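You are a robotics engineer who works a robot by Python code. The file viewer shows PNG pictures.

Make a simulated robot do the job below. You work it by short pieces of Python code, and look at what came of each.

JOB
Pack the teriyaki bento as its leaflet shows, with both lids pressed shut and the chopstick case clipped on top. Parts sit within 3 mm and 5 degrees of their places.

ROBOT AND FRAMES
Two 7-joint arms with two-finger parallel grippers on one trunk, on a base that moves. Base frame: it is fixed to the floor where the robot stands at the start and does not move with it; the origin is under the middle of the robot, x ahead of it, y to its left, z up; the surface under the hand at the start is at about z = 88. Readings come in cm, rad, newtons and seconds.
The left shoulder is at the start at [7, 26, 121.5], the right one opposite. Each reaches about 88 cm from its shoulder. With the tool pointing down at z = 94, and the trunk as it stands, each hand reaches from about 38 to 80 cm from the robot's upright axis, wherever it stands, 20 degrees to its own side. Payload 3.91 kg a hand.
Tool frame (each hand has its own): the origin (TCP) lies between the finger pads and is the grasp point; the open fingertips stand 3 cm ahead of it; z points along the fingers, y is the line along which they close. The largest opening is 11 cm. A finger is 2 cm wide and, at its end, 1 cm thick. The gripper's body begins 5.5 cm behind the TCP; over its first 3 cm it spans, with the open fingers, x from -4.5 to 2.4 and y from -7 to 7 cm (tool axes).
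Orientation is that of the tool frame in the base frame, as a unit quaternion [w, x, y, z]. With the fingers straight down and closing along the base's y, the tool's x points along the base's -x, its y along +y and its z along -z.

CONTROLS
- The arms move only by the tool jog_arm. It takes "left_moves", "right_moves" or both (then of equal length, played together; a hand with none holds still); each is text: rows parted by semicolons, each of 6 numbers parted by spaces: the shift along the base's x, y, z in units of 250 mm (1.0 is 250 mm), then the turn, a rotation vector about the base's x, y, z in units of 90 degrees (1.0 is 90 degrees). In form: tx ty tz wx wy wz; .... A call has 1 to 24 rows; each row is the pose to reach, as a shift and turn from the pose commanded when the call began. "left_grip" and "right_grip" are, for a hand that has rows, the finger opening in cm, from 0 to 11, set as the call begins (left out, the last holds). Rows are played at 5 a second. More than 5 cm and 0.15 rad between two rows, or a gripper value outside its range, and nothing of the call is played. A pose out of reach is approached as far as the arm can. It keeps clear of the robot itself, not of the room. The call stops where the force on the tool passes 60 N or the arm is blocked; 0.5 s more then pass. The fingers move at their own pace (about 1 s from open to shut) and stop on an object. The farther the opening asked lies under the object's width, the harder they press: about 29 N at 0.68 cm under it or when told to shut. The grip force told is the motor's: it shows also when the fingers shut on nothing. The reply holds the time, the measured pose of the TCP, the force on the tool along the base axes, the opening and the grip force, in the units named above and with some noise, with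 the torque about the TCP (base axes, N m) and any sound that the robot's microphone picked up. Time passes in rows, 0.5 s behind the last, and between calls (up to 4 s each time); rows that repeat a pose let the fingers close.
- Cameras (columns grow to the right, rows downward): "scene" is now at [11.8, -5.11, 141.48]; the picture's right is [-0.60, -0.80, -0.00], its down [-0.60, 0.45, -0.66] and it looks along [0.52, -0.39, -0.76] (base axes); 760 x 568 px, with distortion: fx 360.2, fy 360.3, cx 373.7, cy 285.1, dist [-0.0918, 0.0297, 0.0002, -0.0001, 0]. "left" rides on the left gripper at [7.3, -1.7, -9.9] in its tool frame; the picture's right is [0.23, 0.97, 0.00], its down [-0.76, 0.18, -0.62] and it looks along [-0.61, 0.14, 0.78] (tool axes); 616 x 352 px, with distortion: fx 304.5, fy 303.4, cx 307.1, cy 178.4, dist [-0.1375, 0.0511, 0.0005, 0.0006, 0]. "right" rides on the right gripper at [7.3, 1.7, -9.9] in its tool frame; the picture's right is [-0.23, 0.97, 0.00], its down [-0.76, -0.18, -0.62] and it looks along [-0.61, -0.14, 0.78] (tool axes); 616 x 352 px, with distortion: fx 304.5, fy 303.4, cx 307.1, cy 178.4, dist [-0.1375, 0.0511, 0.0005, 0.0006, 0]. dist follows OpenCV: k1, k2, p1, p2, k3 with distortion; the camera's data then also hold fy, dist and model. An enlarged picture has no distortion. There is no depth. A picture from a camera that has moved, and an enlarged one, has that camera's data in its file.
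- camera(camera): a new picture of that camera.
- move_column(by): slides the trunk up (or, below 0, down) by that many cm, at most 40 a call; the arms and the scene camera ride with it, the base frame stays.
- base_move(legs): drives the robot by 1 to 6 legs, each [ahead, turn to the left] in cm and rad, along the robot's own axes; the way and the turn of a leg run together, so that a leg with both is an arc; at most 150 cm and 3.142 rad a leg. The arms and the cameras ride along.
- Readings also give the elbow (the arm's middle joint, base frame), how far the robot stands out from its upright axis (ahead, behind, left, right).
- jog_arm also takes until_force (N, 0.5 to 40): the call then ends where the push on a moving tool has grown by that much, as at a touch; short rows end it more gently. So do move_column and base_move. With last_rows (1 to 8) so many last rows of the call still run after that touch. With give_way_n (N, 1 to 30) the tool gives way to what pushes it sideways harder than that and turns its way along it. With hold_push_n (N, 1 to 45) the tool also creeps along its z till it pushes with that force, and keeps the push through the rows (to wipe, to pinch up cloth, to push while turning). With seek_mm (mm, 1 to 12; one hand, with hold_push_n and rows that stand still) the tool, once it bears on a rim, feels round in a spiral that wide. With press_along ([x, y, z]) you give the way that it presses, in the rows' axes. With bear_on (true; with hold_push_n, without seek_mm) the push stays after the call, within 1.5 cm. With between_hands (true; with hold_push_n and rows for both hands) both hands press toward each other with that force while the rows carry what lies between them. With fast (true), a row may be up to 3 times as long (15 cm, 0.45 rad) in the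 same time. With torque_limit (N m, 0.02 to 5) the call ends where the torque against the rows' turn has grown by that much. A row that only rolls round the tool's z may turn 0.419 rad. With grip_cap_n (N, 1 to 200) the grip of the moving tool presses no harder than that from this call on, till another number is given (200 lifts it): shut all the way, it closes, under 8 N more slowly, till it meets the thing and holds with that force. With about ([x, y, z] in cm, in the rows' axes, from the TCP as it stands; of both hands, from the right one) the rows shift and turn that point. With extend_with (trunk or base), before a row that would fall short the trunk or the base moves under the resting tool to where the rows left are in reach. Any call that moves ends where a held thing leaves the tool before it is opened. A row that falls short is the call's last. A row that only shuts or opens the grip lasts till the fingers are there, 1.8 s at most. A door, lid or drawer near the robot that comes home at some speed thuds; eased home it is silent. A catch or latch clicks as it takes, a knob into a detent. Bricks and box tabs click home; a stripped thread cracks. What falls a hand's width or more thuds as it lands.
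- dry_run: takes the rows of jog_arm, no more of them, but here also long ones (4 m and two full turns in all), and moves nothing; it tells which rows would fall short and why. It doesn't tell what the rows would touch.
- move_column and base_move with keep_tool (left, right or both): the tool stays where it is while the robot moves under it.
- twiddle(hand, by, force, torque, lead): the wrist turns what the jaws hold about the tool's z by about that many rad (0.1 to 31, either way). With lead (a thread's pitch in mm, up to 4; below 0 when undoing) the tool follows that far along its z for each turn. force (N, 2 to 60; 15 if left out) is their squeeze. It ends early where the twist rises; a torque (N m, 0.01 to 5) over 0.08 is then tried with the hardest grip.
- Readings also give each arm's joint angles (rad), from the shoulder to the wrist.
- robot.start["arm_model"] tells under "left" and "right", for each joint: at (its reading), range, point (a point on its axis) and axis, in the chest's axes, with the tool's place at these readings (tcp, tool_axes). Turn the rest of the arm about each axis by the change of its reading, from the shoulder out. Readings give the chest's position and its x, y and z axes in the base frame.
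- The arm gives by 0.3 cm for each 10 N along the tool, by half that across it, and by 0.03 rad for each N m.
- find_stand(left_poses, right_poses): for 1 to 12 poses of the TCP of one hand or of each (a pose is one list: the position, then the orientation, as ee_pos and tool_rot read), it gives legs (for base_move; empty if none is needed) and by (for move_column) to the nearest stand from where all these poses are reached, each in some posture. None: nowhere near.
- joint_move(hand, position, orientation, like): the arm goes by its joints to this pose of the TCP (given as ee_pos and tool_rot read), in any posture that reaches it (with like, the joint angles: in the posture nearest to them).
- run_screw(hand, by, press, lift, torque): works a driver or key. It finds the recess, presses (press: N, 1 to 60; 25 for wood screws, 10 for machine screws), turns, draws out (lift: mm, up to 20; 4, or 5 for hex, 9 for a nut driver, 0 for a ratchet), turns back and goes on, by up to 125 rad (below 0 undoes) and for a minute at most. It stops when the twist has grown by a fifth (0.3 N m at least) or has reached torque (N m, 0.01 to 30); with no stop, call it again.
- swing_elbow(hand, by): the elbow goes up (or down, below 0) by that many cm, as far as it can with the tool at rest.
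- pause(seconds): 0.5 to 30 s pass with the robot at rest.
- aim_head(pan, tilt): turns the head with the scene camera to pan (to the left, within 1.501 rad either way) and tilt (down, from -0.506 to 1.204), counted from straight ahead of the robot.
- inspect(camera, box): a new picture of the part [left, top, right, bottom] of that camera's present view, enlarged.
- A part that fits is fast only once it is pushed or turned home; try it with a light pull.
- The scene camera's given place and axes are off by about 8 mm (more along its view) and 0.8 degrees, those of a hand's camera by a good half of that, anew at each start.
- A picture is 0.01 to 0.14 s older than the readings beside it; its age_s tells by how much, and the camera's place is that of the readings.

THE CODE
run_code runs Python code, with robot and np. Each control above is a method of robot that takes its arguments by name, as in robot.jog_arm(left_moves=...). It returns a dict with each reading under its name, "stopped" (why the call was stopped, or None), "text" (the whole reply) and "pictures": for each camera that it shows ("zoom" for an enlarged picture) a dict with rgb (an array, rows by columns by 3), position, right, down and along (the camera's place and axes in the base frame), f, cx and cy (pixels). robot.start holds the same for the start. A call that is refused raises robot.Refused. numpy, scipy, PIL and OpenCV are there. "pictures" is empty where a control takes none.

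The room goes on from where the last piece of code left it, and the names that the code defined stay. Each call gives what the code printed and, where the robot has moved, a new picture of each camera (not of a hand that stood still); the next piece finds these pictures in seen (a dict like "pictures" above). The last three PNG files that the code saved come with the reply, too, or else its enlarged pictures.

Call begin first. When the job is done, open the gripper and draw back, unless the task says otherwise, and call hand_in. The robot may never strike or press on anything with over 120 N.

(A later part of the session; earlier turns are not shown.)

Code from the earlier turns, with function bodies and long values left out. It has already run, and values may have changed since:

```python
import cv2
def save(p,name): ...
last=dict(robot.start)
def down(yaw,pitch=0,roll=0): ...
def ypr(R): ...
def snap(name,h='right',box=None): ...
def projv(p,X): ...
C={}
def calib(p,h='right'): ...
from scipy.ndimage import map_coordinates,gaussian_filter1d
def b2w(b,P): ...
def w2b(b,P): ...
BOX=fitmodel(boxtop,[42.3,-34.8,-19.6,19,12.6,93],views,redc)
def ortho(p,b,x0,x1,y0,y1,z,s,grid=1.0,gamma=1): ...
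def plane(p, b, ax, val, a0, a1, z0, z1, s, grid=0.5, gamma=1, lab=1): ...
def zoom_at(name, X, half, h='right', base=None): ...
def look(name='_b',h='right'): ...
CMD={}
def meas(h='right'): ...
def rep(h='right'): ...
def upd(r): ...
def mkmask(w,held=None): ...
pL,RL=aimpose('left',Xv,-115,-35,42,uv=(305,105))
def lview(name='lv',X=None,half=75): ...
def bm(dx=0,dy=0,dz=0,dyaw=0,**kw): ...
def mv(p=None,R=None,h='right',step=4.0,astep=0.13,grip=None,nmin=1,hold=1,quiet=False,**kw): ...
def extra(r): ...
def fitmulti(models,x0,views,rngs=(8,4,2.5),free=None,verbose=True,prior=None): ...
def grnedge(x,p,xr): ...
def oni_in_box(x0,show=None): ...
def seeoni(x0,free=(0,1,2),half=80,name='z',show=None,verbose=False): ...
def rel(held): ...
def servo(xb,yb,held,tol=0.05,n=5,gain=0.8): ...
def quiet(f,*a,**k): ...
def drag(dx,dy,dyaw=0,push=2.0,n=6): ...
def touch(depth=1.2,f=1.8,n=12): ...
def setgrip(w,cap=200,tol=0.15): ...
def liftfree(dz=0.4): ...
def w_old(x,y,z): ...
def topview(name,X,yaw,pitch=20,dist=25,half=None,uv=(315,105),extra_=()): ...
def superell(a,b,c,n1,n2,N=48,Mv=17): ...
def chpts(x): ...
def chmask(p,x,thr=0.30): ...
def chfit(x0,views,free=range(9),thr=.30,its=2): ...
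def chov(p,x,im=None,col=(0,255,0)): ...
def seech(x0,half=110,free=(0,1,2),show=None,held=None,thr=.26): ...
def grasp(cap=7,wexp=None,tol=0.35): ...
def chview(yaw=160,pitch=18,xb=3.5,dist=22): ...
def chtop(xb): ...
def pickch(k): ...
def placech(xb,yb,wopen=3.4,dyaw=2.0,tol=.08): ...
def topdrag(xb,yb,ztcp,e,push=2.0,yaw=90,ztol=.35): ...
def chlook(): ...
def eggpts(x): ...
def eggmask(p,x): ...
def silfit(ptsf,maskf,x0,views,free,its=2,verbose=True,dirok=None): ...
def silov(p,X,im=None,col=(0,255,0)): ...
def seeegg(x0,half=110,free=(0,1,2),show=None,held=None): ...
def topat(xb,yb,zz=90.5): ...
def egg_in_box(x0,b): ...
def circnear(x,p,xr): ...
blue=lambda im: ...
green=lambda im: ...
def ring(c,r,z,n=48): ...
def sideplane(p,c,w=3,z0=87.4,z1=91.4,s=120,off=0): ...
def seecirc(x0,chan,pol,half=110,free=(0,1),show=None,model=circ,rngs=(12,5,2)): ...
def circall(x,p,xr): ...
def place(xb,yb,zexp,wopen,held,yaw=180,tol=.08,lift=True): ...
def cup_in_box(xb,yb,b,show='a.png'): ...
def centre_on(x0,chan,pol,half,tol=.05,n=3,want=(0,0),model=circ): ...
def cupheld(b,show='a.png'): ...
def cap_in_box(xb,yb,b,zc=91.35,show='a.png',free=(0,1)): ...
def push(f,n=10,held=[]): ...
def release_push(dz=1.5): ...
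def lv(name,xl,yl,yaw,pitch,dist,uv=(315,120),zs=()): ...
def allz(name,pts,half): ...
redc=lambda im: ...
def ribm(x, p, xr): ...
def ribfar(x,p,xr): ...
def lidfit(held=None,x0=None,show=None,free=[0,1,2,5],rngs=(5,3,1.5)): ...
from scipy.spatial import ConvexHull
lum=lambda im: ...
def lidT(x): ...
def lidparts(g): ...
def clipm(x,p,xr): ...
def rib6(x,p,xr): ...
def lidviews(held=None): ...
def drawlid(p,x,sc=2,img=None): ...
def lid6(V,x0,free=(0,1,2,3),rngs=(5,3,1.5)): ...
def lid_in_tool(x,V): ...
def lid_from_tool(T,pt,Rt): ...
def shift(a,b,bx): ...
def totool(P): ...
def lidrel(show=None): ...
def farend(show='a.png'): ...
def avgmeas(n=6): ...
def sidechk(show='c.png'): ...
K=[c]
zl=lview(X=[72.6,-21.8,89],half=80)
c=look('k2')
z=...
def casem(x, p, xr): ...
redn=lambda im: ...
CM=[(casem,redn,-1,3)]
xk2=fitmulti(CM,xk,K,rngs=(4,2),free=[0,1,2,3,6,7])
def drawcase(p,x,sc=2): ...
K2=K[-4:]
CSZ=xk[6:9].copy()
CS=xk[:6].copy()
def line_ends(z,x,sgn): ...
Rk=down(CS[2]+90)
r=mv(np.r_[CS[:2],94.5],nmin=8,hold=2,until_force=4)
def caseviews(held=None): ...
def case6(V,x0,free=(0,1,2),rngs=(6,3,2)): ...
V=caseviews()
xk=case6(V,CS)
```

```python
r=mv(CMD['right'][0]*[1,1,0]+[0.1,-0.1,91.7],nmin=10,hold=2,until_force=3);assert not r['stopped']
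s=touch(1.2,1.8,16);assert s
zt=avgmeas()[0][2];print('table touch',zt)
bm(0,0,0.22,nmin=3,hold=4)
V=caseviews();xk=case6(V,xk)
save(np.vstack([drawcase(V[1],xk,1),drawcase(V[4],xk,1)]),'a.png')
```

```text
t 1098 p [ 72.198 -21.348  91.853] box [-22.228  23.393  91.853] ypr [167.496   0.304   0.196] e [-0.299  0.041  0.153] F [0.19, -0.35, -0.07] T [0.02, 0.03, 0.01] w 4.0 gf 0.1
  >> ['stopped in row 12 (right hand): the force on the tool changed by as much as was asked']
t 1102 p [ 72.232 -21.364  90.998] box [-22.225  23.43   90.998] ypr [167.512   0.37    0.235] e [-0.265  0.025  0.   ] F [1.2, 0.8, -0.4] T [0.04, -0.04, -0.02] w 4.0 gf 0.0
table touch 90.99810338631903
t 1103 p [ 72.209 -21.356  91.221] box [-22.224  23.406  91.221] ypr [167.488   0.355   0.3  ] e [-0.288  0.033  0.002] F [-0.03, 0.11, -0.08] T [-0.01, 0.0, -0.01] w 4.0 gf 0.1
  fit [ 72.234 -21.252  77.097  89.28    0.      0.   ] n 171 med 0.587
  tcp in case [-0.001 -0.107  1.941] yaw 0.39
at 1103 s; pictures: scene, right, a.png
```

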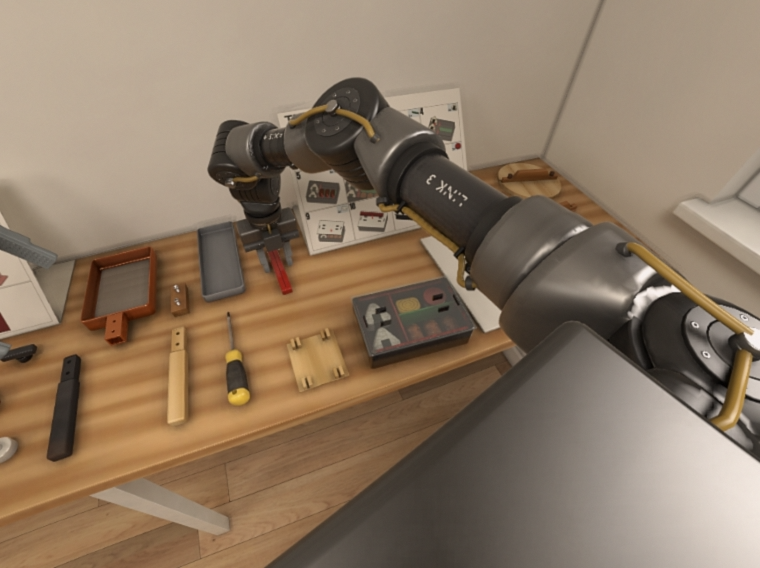

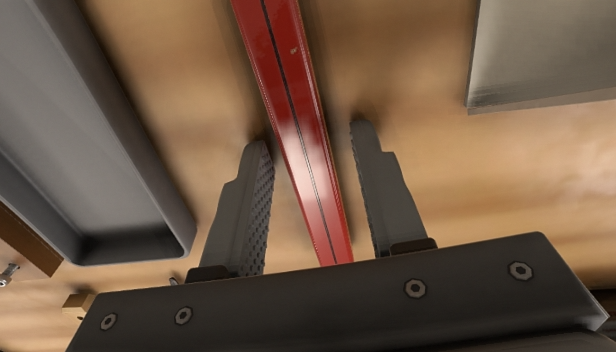

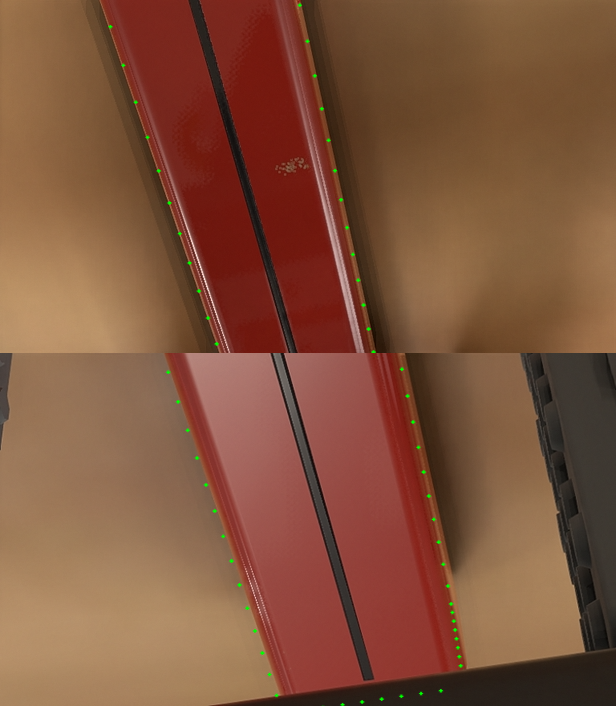

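```python
setgrip(3.0)
grasp(14,2.15)
V=caseviews();xk=case6(V,xk,free=(0,1,2,3))
pt,Rt=V[0]['tool']
Vg=V
r=mv(CMD['right'][0]+[0,0,3],nmin=10,hold=3,until_force=4);assert not r['stopped']
V=caseviews()
print(shift(Vg[1],V[1],[150,20,350,330]),shift(Vg[4],V[4],[250,60,400,320]))
r=mv(CMD['right'][0]+[-6,1.3,7],step=2,hold=2);assert not r['stopped']
```

```text
grip 3.01 gf 0.0 F [-0.02, -0.09, -0.03]
t 1108 p [ 72.282 -21.387  91.259] box [-22.22   23.486  91.259] ypr [167.488  -0.218   0.101] e [-0.215  0.002  0.041] F [-0.15, -0.25, 0.7] T [0.01, -0.05, 0.03] w 2.11 gf 12.6
  fit [ 72.221 -21.324  77.508  89.011   0.      0.   ] n 95 med 0.106
  tcp in case [ 0.073 -0.048  2.249] yaw -0.02
t 1111 p [ 72.426 -21.349  94.311] box [-22.305  23.608  94.311] ypr [167.477  -0.229   0.095] e [-0.071  0.04   0.093] F [0.21, 0.07, -0.05] T [0.0, 0.01, 0.04] w 2.11 gf 13.8
[0.06 0.04] [-0.2  -0.39]
t 1112 p [ 66.456 -20.049 101.147] box [-21.488  17.553 101.147] ypr [167.502  -0.103   0.087] e [-0.041  0.04  -0.071] F [-0.2, 0.31, 0.24] T [-0.01, 0.01, 0.03] w 2.11 gf 13.7
at 1112 s; pictures: scene, right, 2672_zoom.png, 2673_zoom.png, 2674_zoom.png
```

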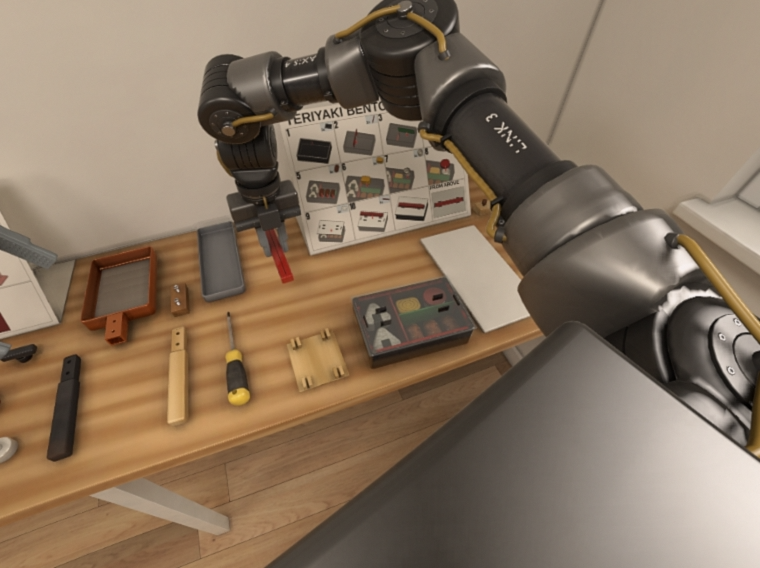

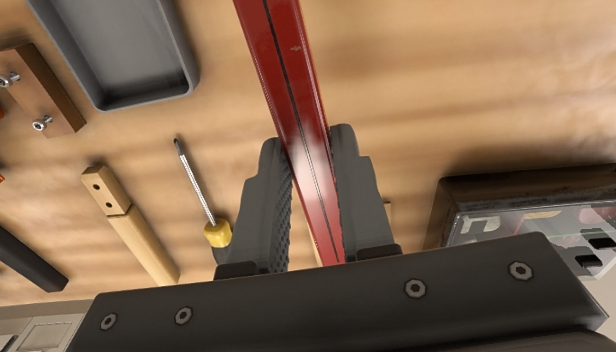

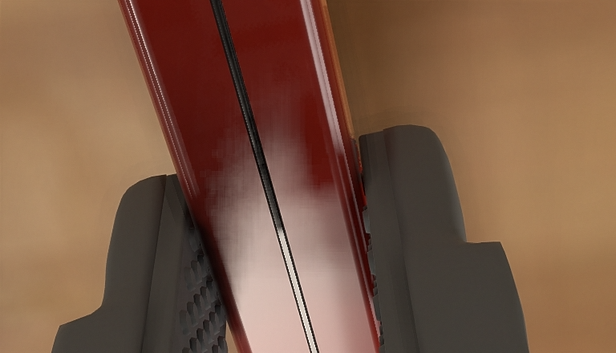

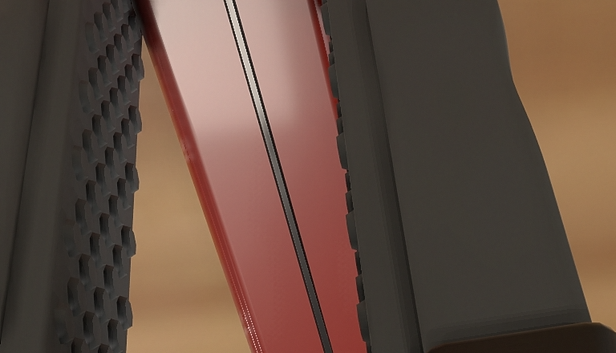

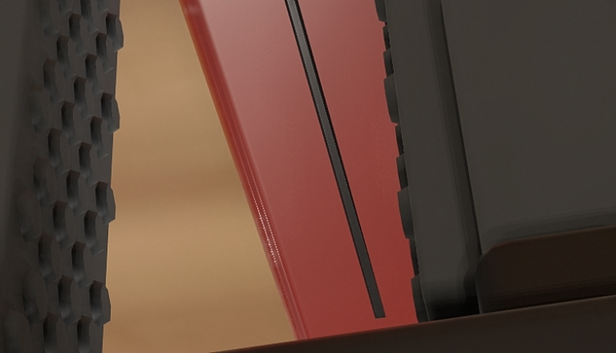

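```python
mv([62,-19,104],step=2,quiet=True)
r=upd(robot.base_move(legs=[[-5,0]]));extra(r)
print(r['stopped'],r['robot x, y, heading'],r['chest position'])
for h in('left','right'):
    pt,Rt=meas(h);CMD[h]=[pt,Rt]
mv(b2w(BOX,[-8,8,104]),down(120),step=2.5,quiet=True)
r=mv(b2w(BOX,[0,0,102]),down(90+BOX[2]),step=2,hold=3)
pL3=b2w(BOX,w2b(BOX,pL)+[-2,0,-1])
mv(pL3,RL,h='left',quiet=True,hold=2)
zs=zoom_at('sz',b2w(BOX,[0,0,95]),75,'scene');save(cv2.resize(zs['rgb'],None,fx=1.5,fy=1.5),'b.png')
zl=lview(X=b2w(BOX,[-6,0,96]),half=90)
save(zl['rgb'][::-1,::-1],'a.png')
```

```text
None [-0.41, -0.22, -0.002] [0.29, -0.01, 125.4]
t 1119 p [ 42.399 -34.313 102.199] box [  0.135  -0.186 102.199] ypr [70.257  0.091 -0.069] e [-0.221 -0.063  0.199] F [-0.27, -0.17, -0.24] T [-0.03, -0.07, -0.03] w 2.11 gf 13.0
at 1121 s; pictures: scene, right, left, b.png, a.png
```

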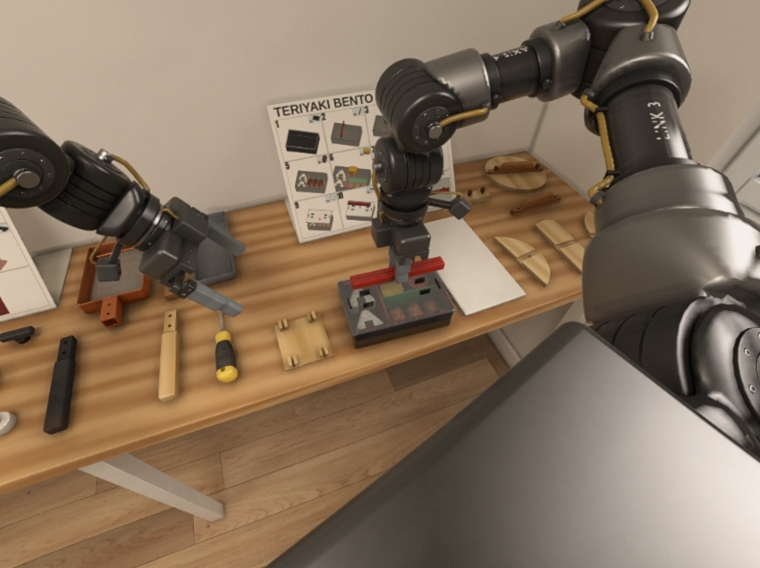

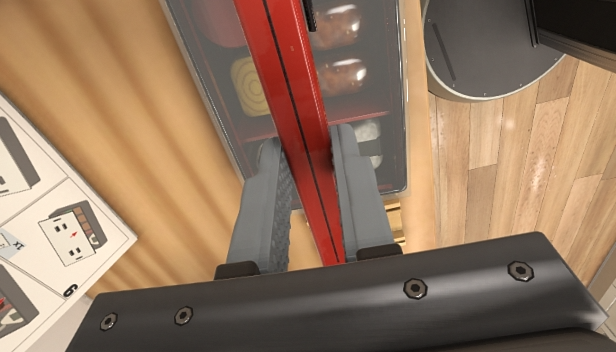

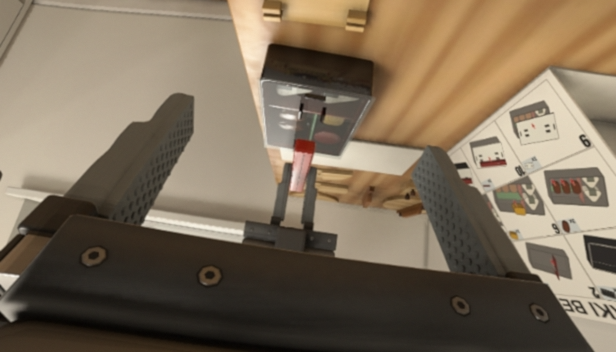

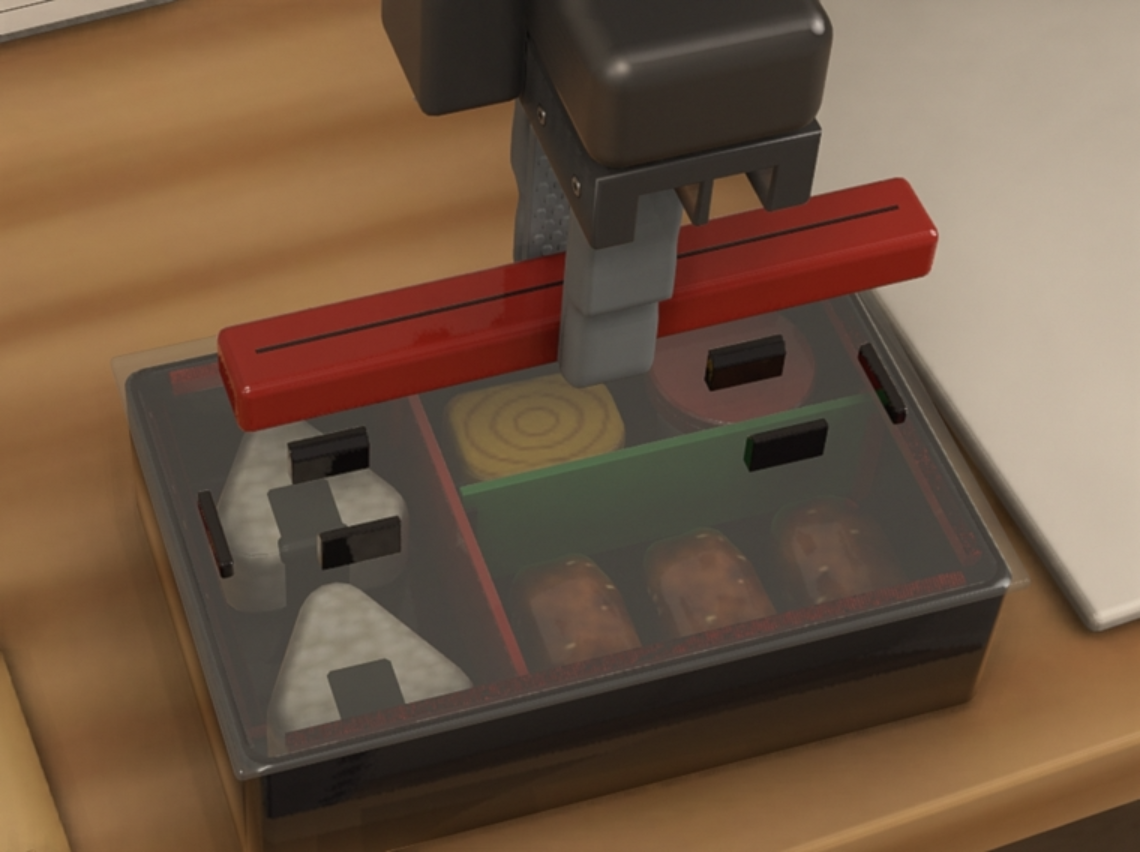

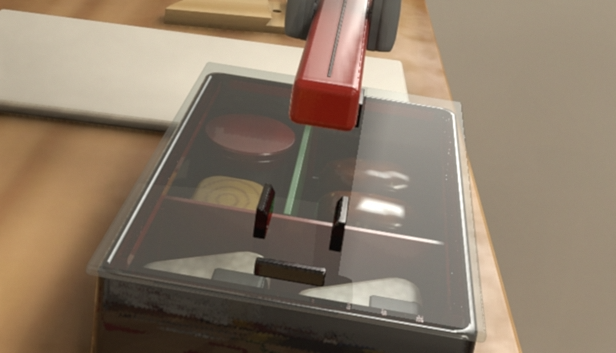

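```python
r=bm(-0.08,0.15,-3.7,dyaw=-0.2,nmin=14,hold=3,until_force=3);assert not r['stopped']
def casechk():
    zl=lview(X=b2w(BOX,[-7.5,0,94.8]),half=52)
    a=plane(zl,BOX,0,-8.45,-3,3,92.8,97.8,120,grid=0.5,gamma=.6)
    zr=zoom_at('zr',b2w(BOX,[4.5,0,94.3]),80)
    b_=ortho(zr,BOX,2,7,-2.5,2.5,94.5,120,grid=.5,gamma=.6)
    save(np.hstack([a,b_]),'a.png')
    zs=zoom_at('sz',b2w(BOX,[0,0,94.5]),64,'scene')
    im=plane(zs,BOX,1,-1.12,-10.5,10.5,92,99,120,grid=.5,gamma=.6)
    save(np.hstack([im[:,:700],im[:,-700:]]),'b.png')
    return zl,zr,zs
zl,zr,zs=casechk()
```

```text
t 1125 p [ 42.632 -34.318  98.35 ] box [ 0.06   0.034 98.35 ] ypr [69.796  0.101 -0.082] e [-0.157 -0.092  0.05 ] F [0.51, -0.12, -0.14] T [0.01, -0.01, 0.04] w 2.11 gf 13.0
at 1125 s; pictures: scene, right, a.png, b.png
```

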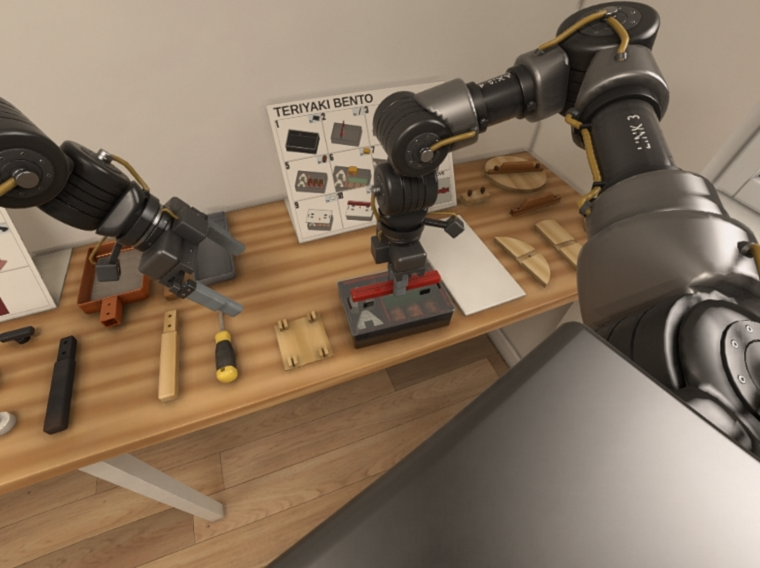

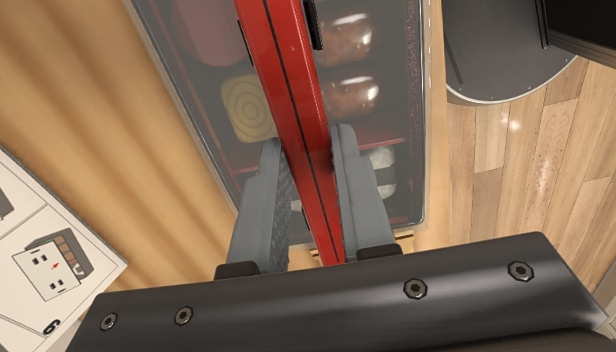

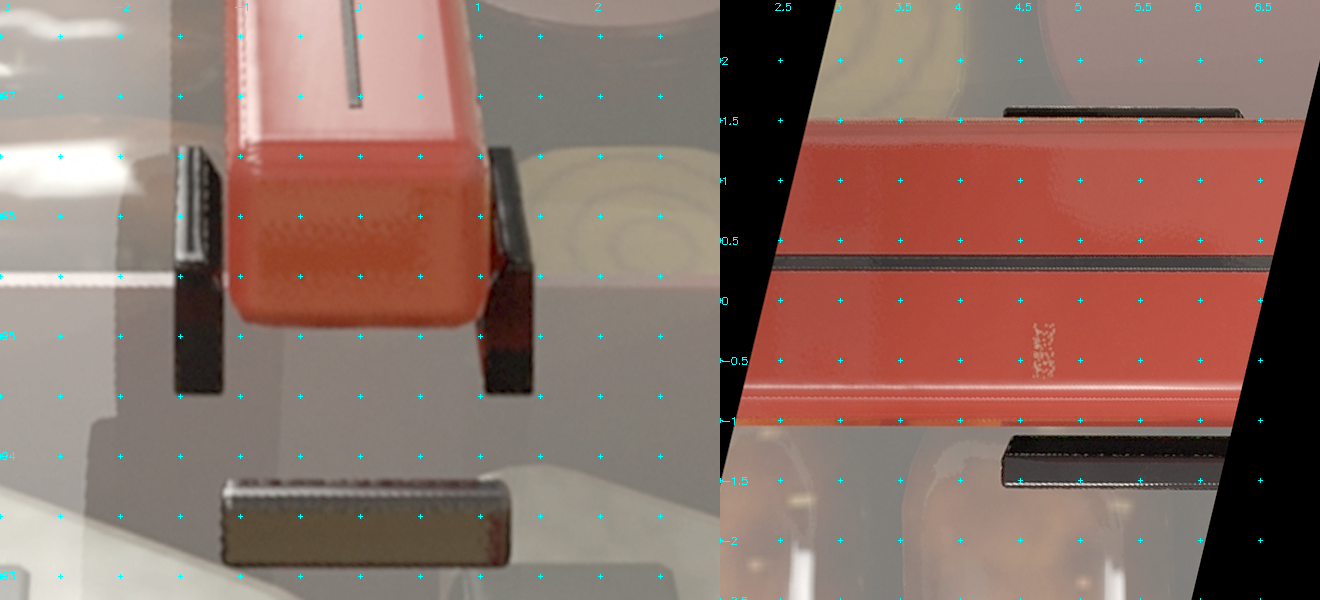

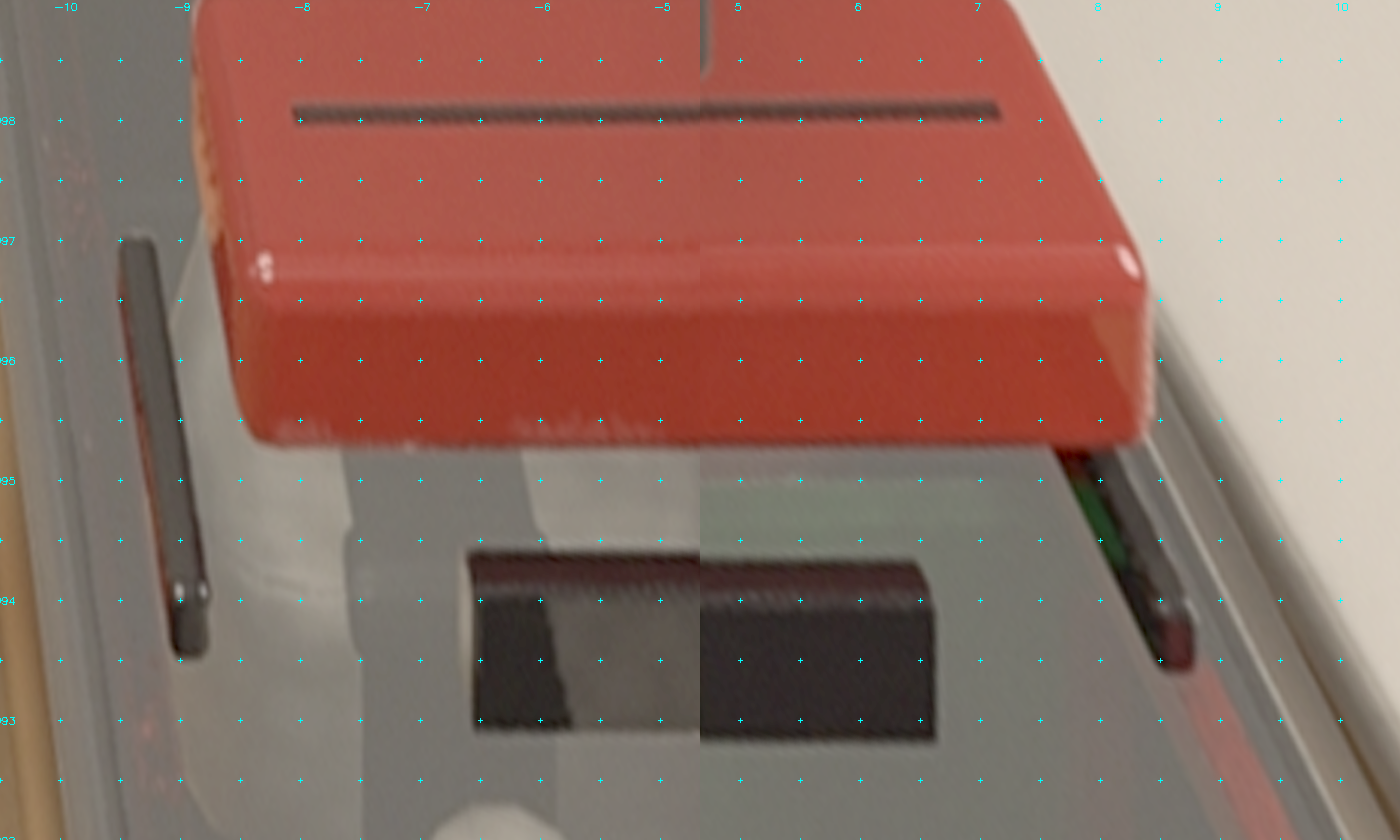

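```python
r=bm(-0.12,0.0,-0.25,dyaw=-0.3,nmin=4,hold=3,until_force=3);assert not r['stopped']
zl,zr,zs=casechk()
```

```text
t 1126 p [ 42.609 -34.069  98.116] box [-0.166 -0.073 98.116] ypr [69.802  0.137 -0.079] e [-0.221  0.044  0.066] F [-0.05, -0.26, -0.14] T [-0.02, 0.0, 0.02] w 2.11 gf 13.4
at 1126 s; pictures: scene, a.png, b.png
```

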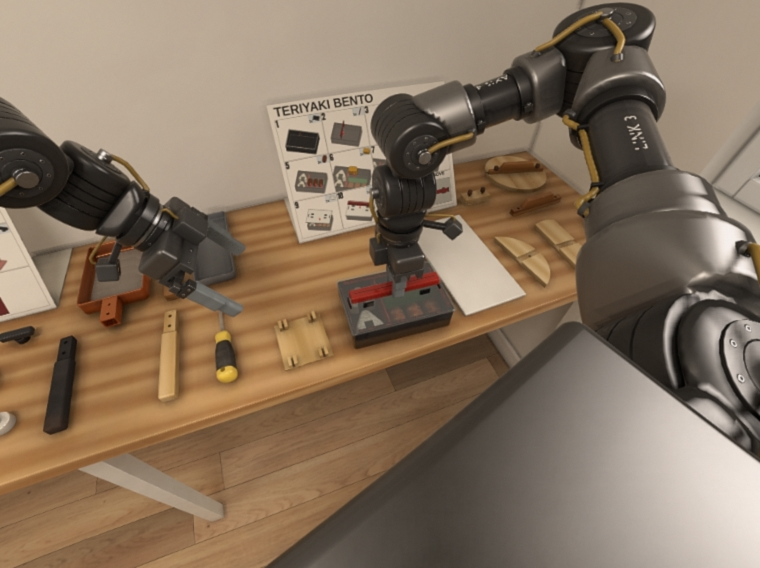

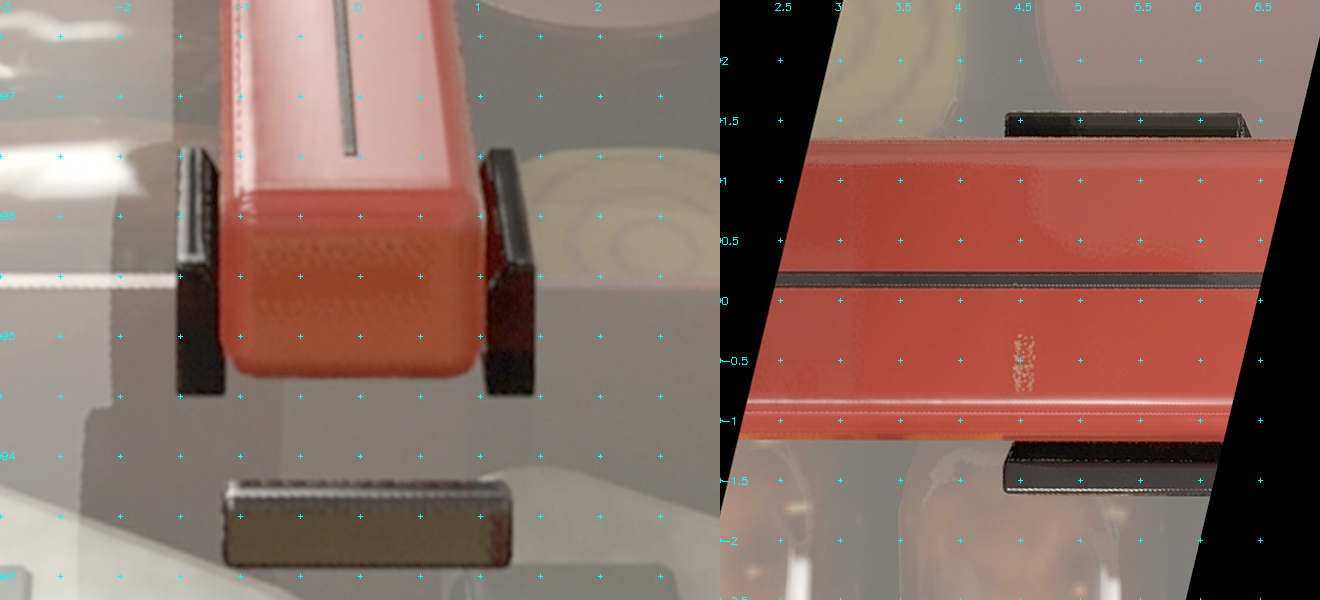

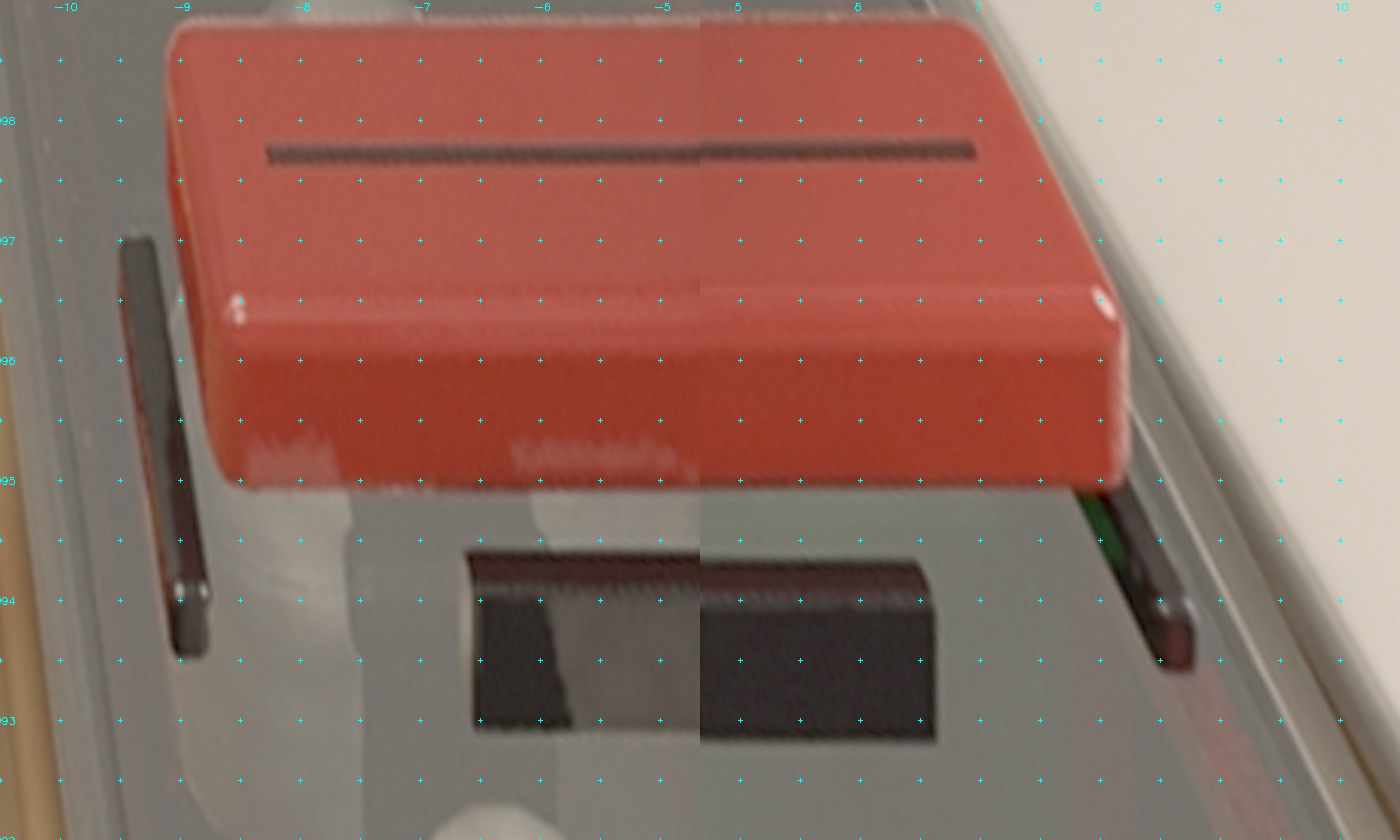

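```python
r=bm(0.05,0.06,0,dyaw=-0.25,nmin=3,hold=3,quiet=True)
r=bm(0,0,-0.35,nmin=6,hold=3,until_force=3)
zl,zr,zs=casechk()
```

```text
t 1130 p [ 42.588 -34.234  97.877] box [-0.005 -0.036 97.877] ypr [69.236  0.195 -0.13 ] e [-0.281 -0.053  0.177] F [-0.09, -0.18, -0.3] T [-0.02, 0.0, 0.03] w 2.11 gf 13.2
at 1130 s; pictures: scene, right, a.png, b.png
```

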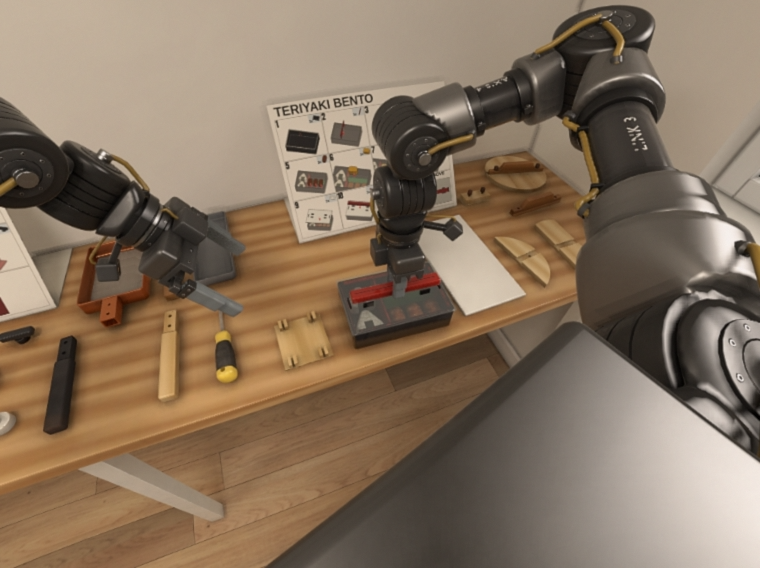

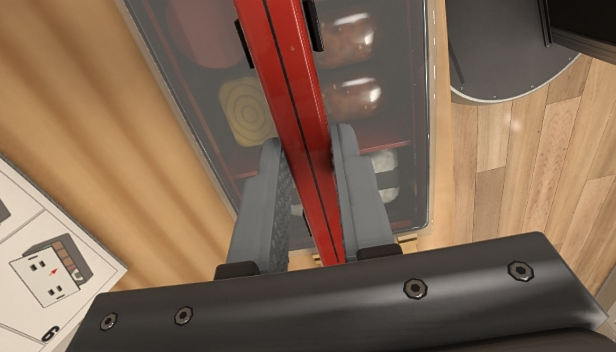

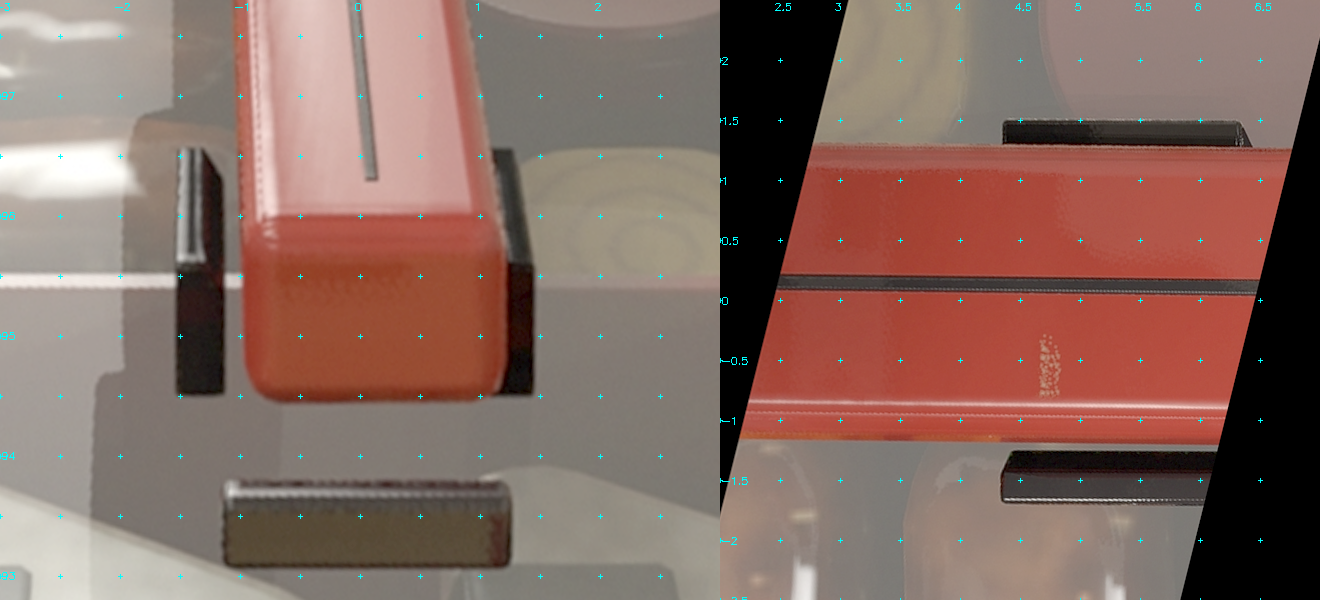

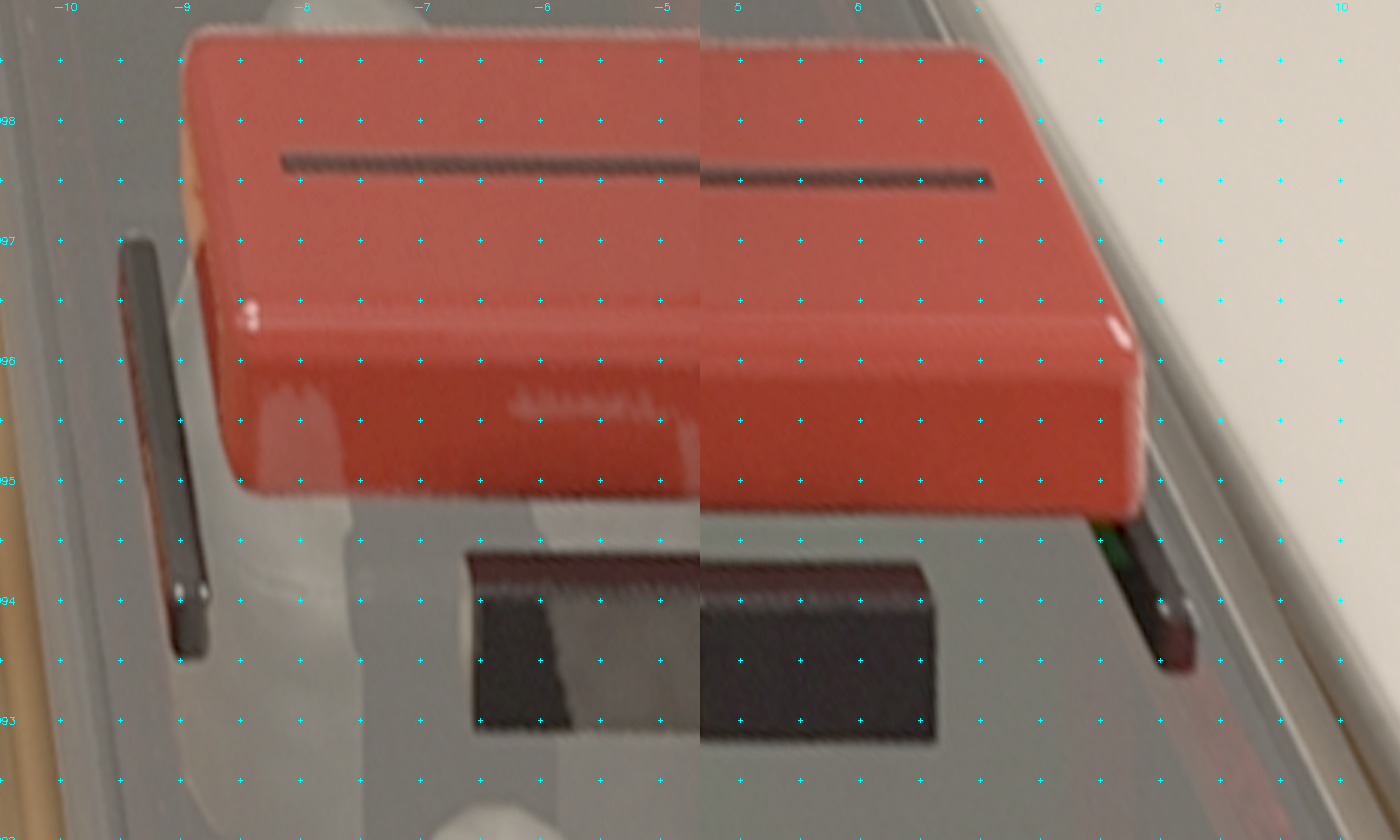

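```python
r=bm(-0.02,-0.03,-0.55,nmin=10,hold=3,until_force=3)
zl,zr,zs=casechk()
```

```text
t 1132 p [ 42.672 -34.171  97.322] box [-0.092  0.022 97.322] ypr [69.453  0.265 -0.09 ] e [-0.175 -0.019  0.172] F [-0.99, -0.21, 0.38] T [-0.07, 0.06, 0.03] w 2.11 gf 13.5
at 1133 s; pictures: scene, right, a.png, b.png
```

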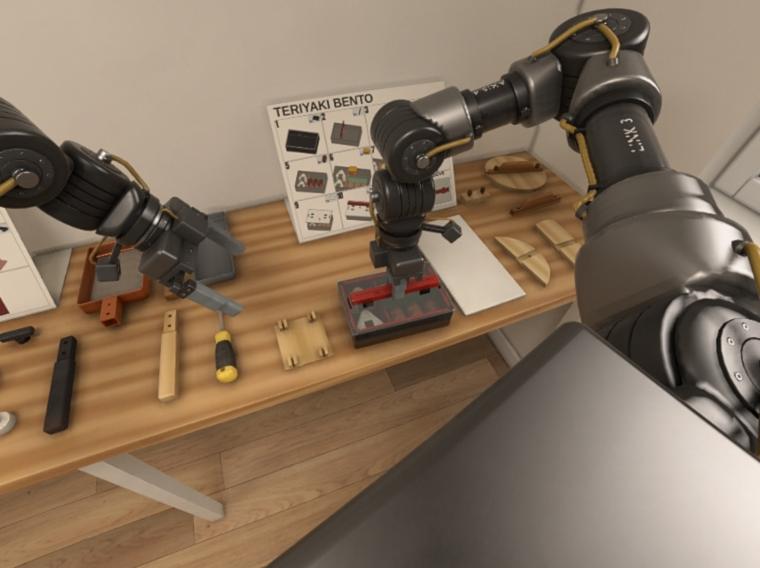

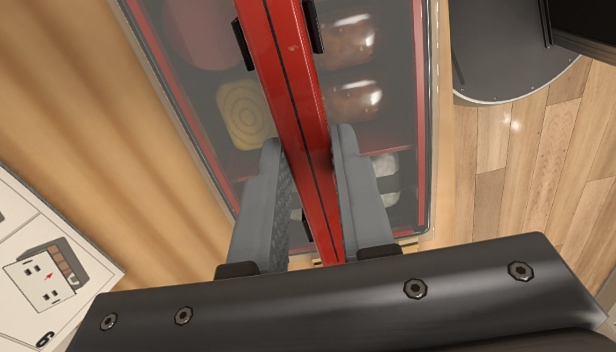

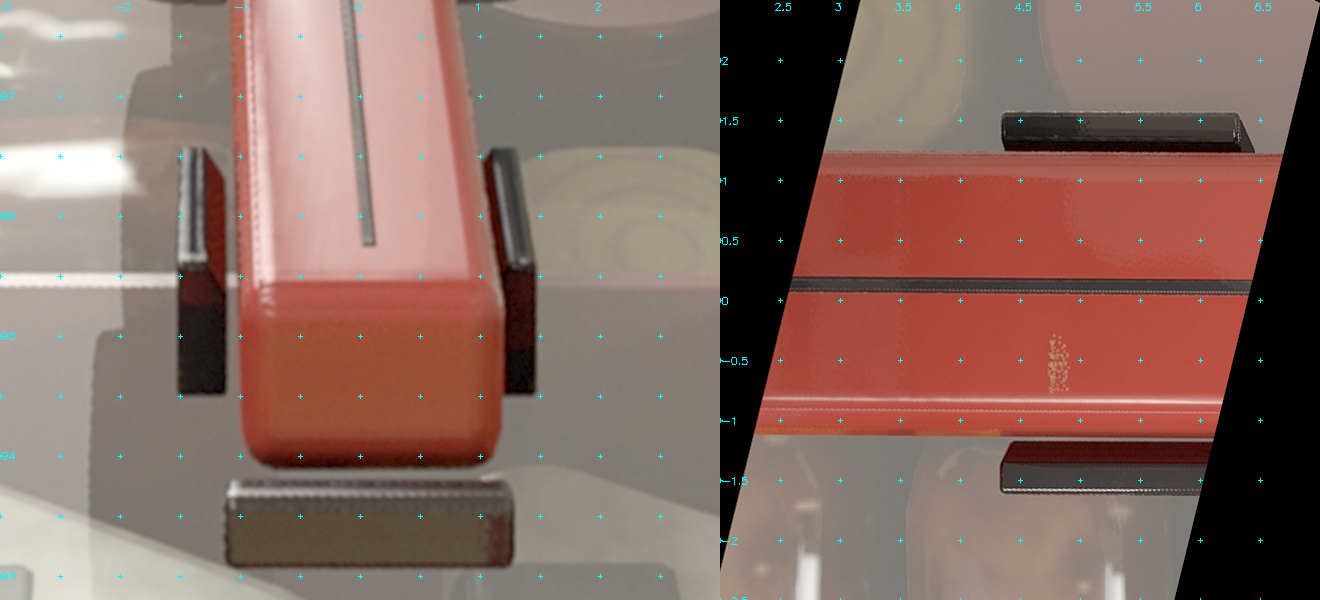

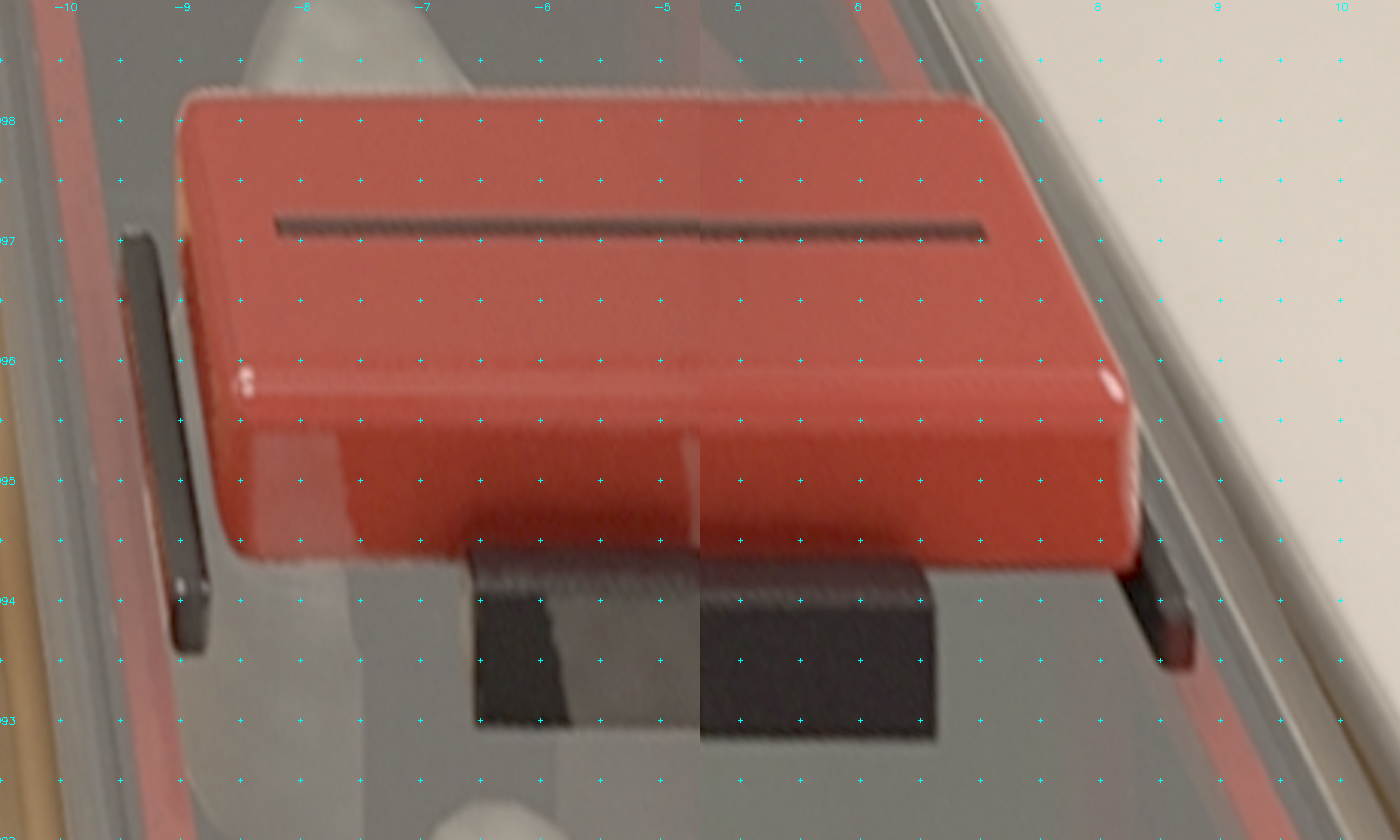

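```python
s=touch(1.0,3.0,16)
r=push(4,n=10,held=None)
pt,Rt=meas();CMD['right']=[pt,CMD['right'][1]];rep()
zl,zr,zs=casechk()
```

```text
>> ['stopped in row 6 (right hand): the force on the tool changed by as much as was asked']
t 1134 p [ 42.659 -34.157  97.176] box [-0.101  0.005 97.176] ypr [69.33   0.483 -0.215] e [-0.188 -0.005  0.   ] F [0.1, 1.4, 1.0] T [0.01, 0.0, 0.04] w 2.11 gf 13.4
 push 4 F [0.49, -0.45, 3.09] pos [42.64, -34.03, 97.12] rel None
t 1136 p [ 42.647 -34.127  97.17 ] box [-0.125 -0.017 97.17 ] ypr [69.302  0.504 -0.126] e [0. 0. 0.] F [0.49, -0.45, 3.09] T [0.0, 0.03, -0.01] w 2.11 gf 12.8
at 1136 s; pictures: scene, a.png, b.png
```

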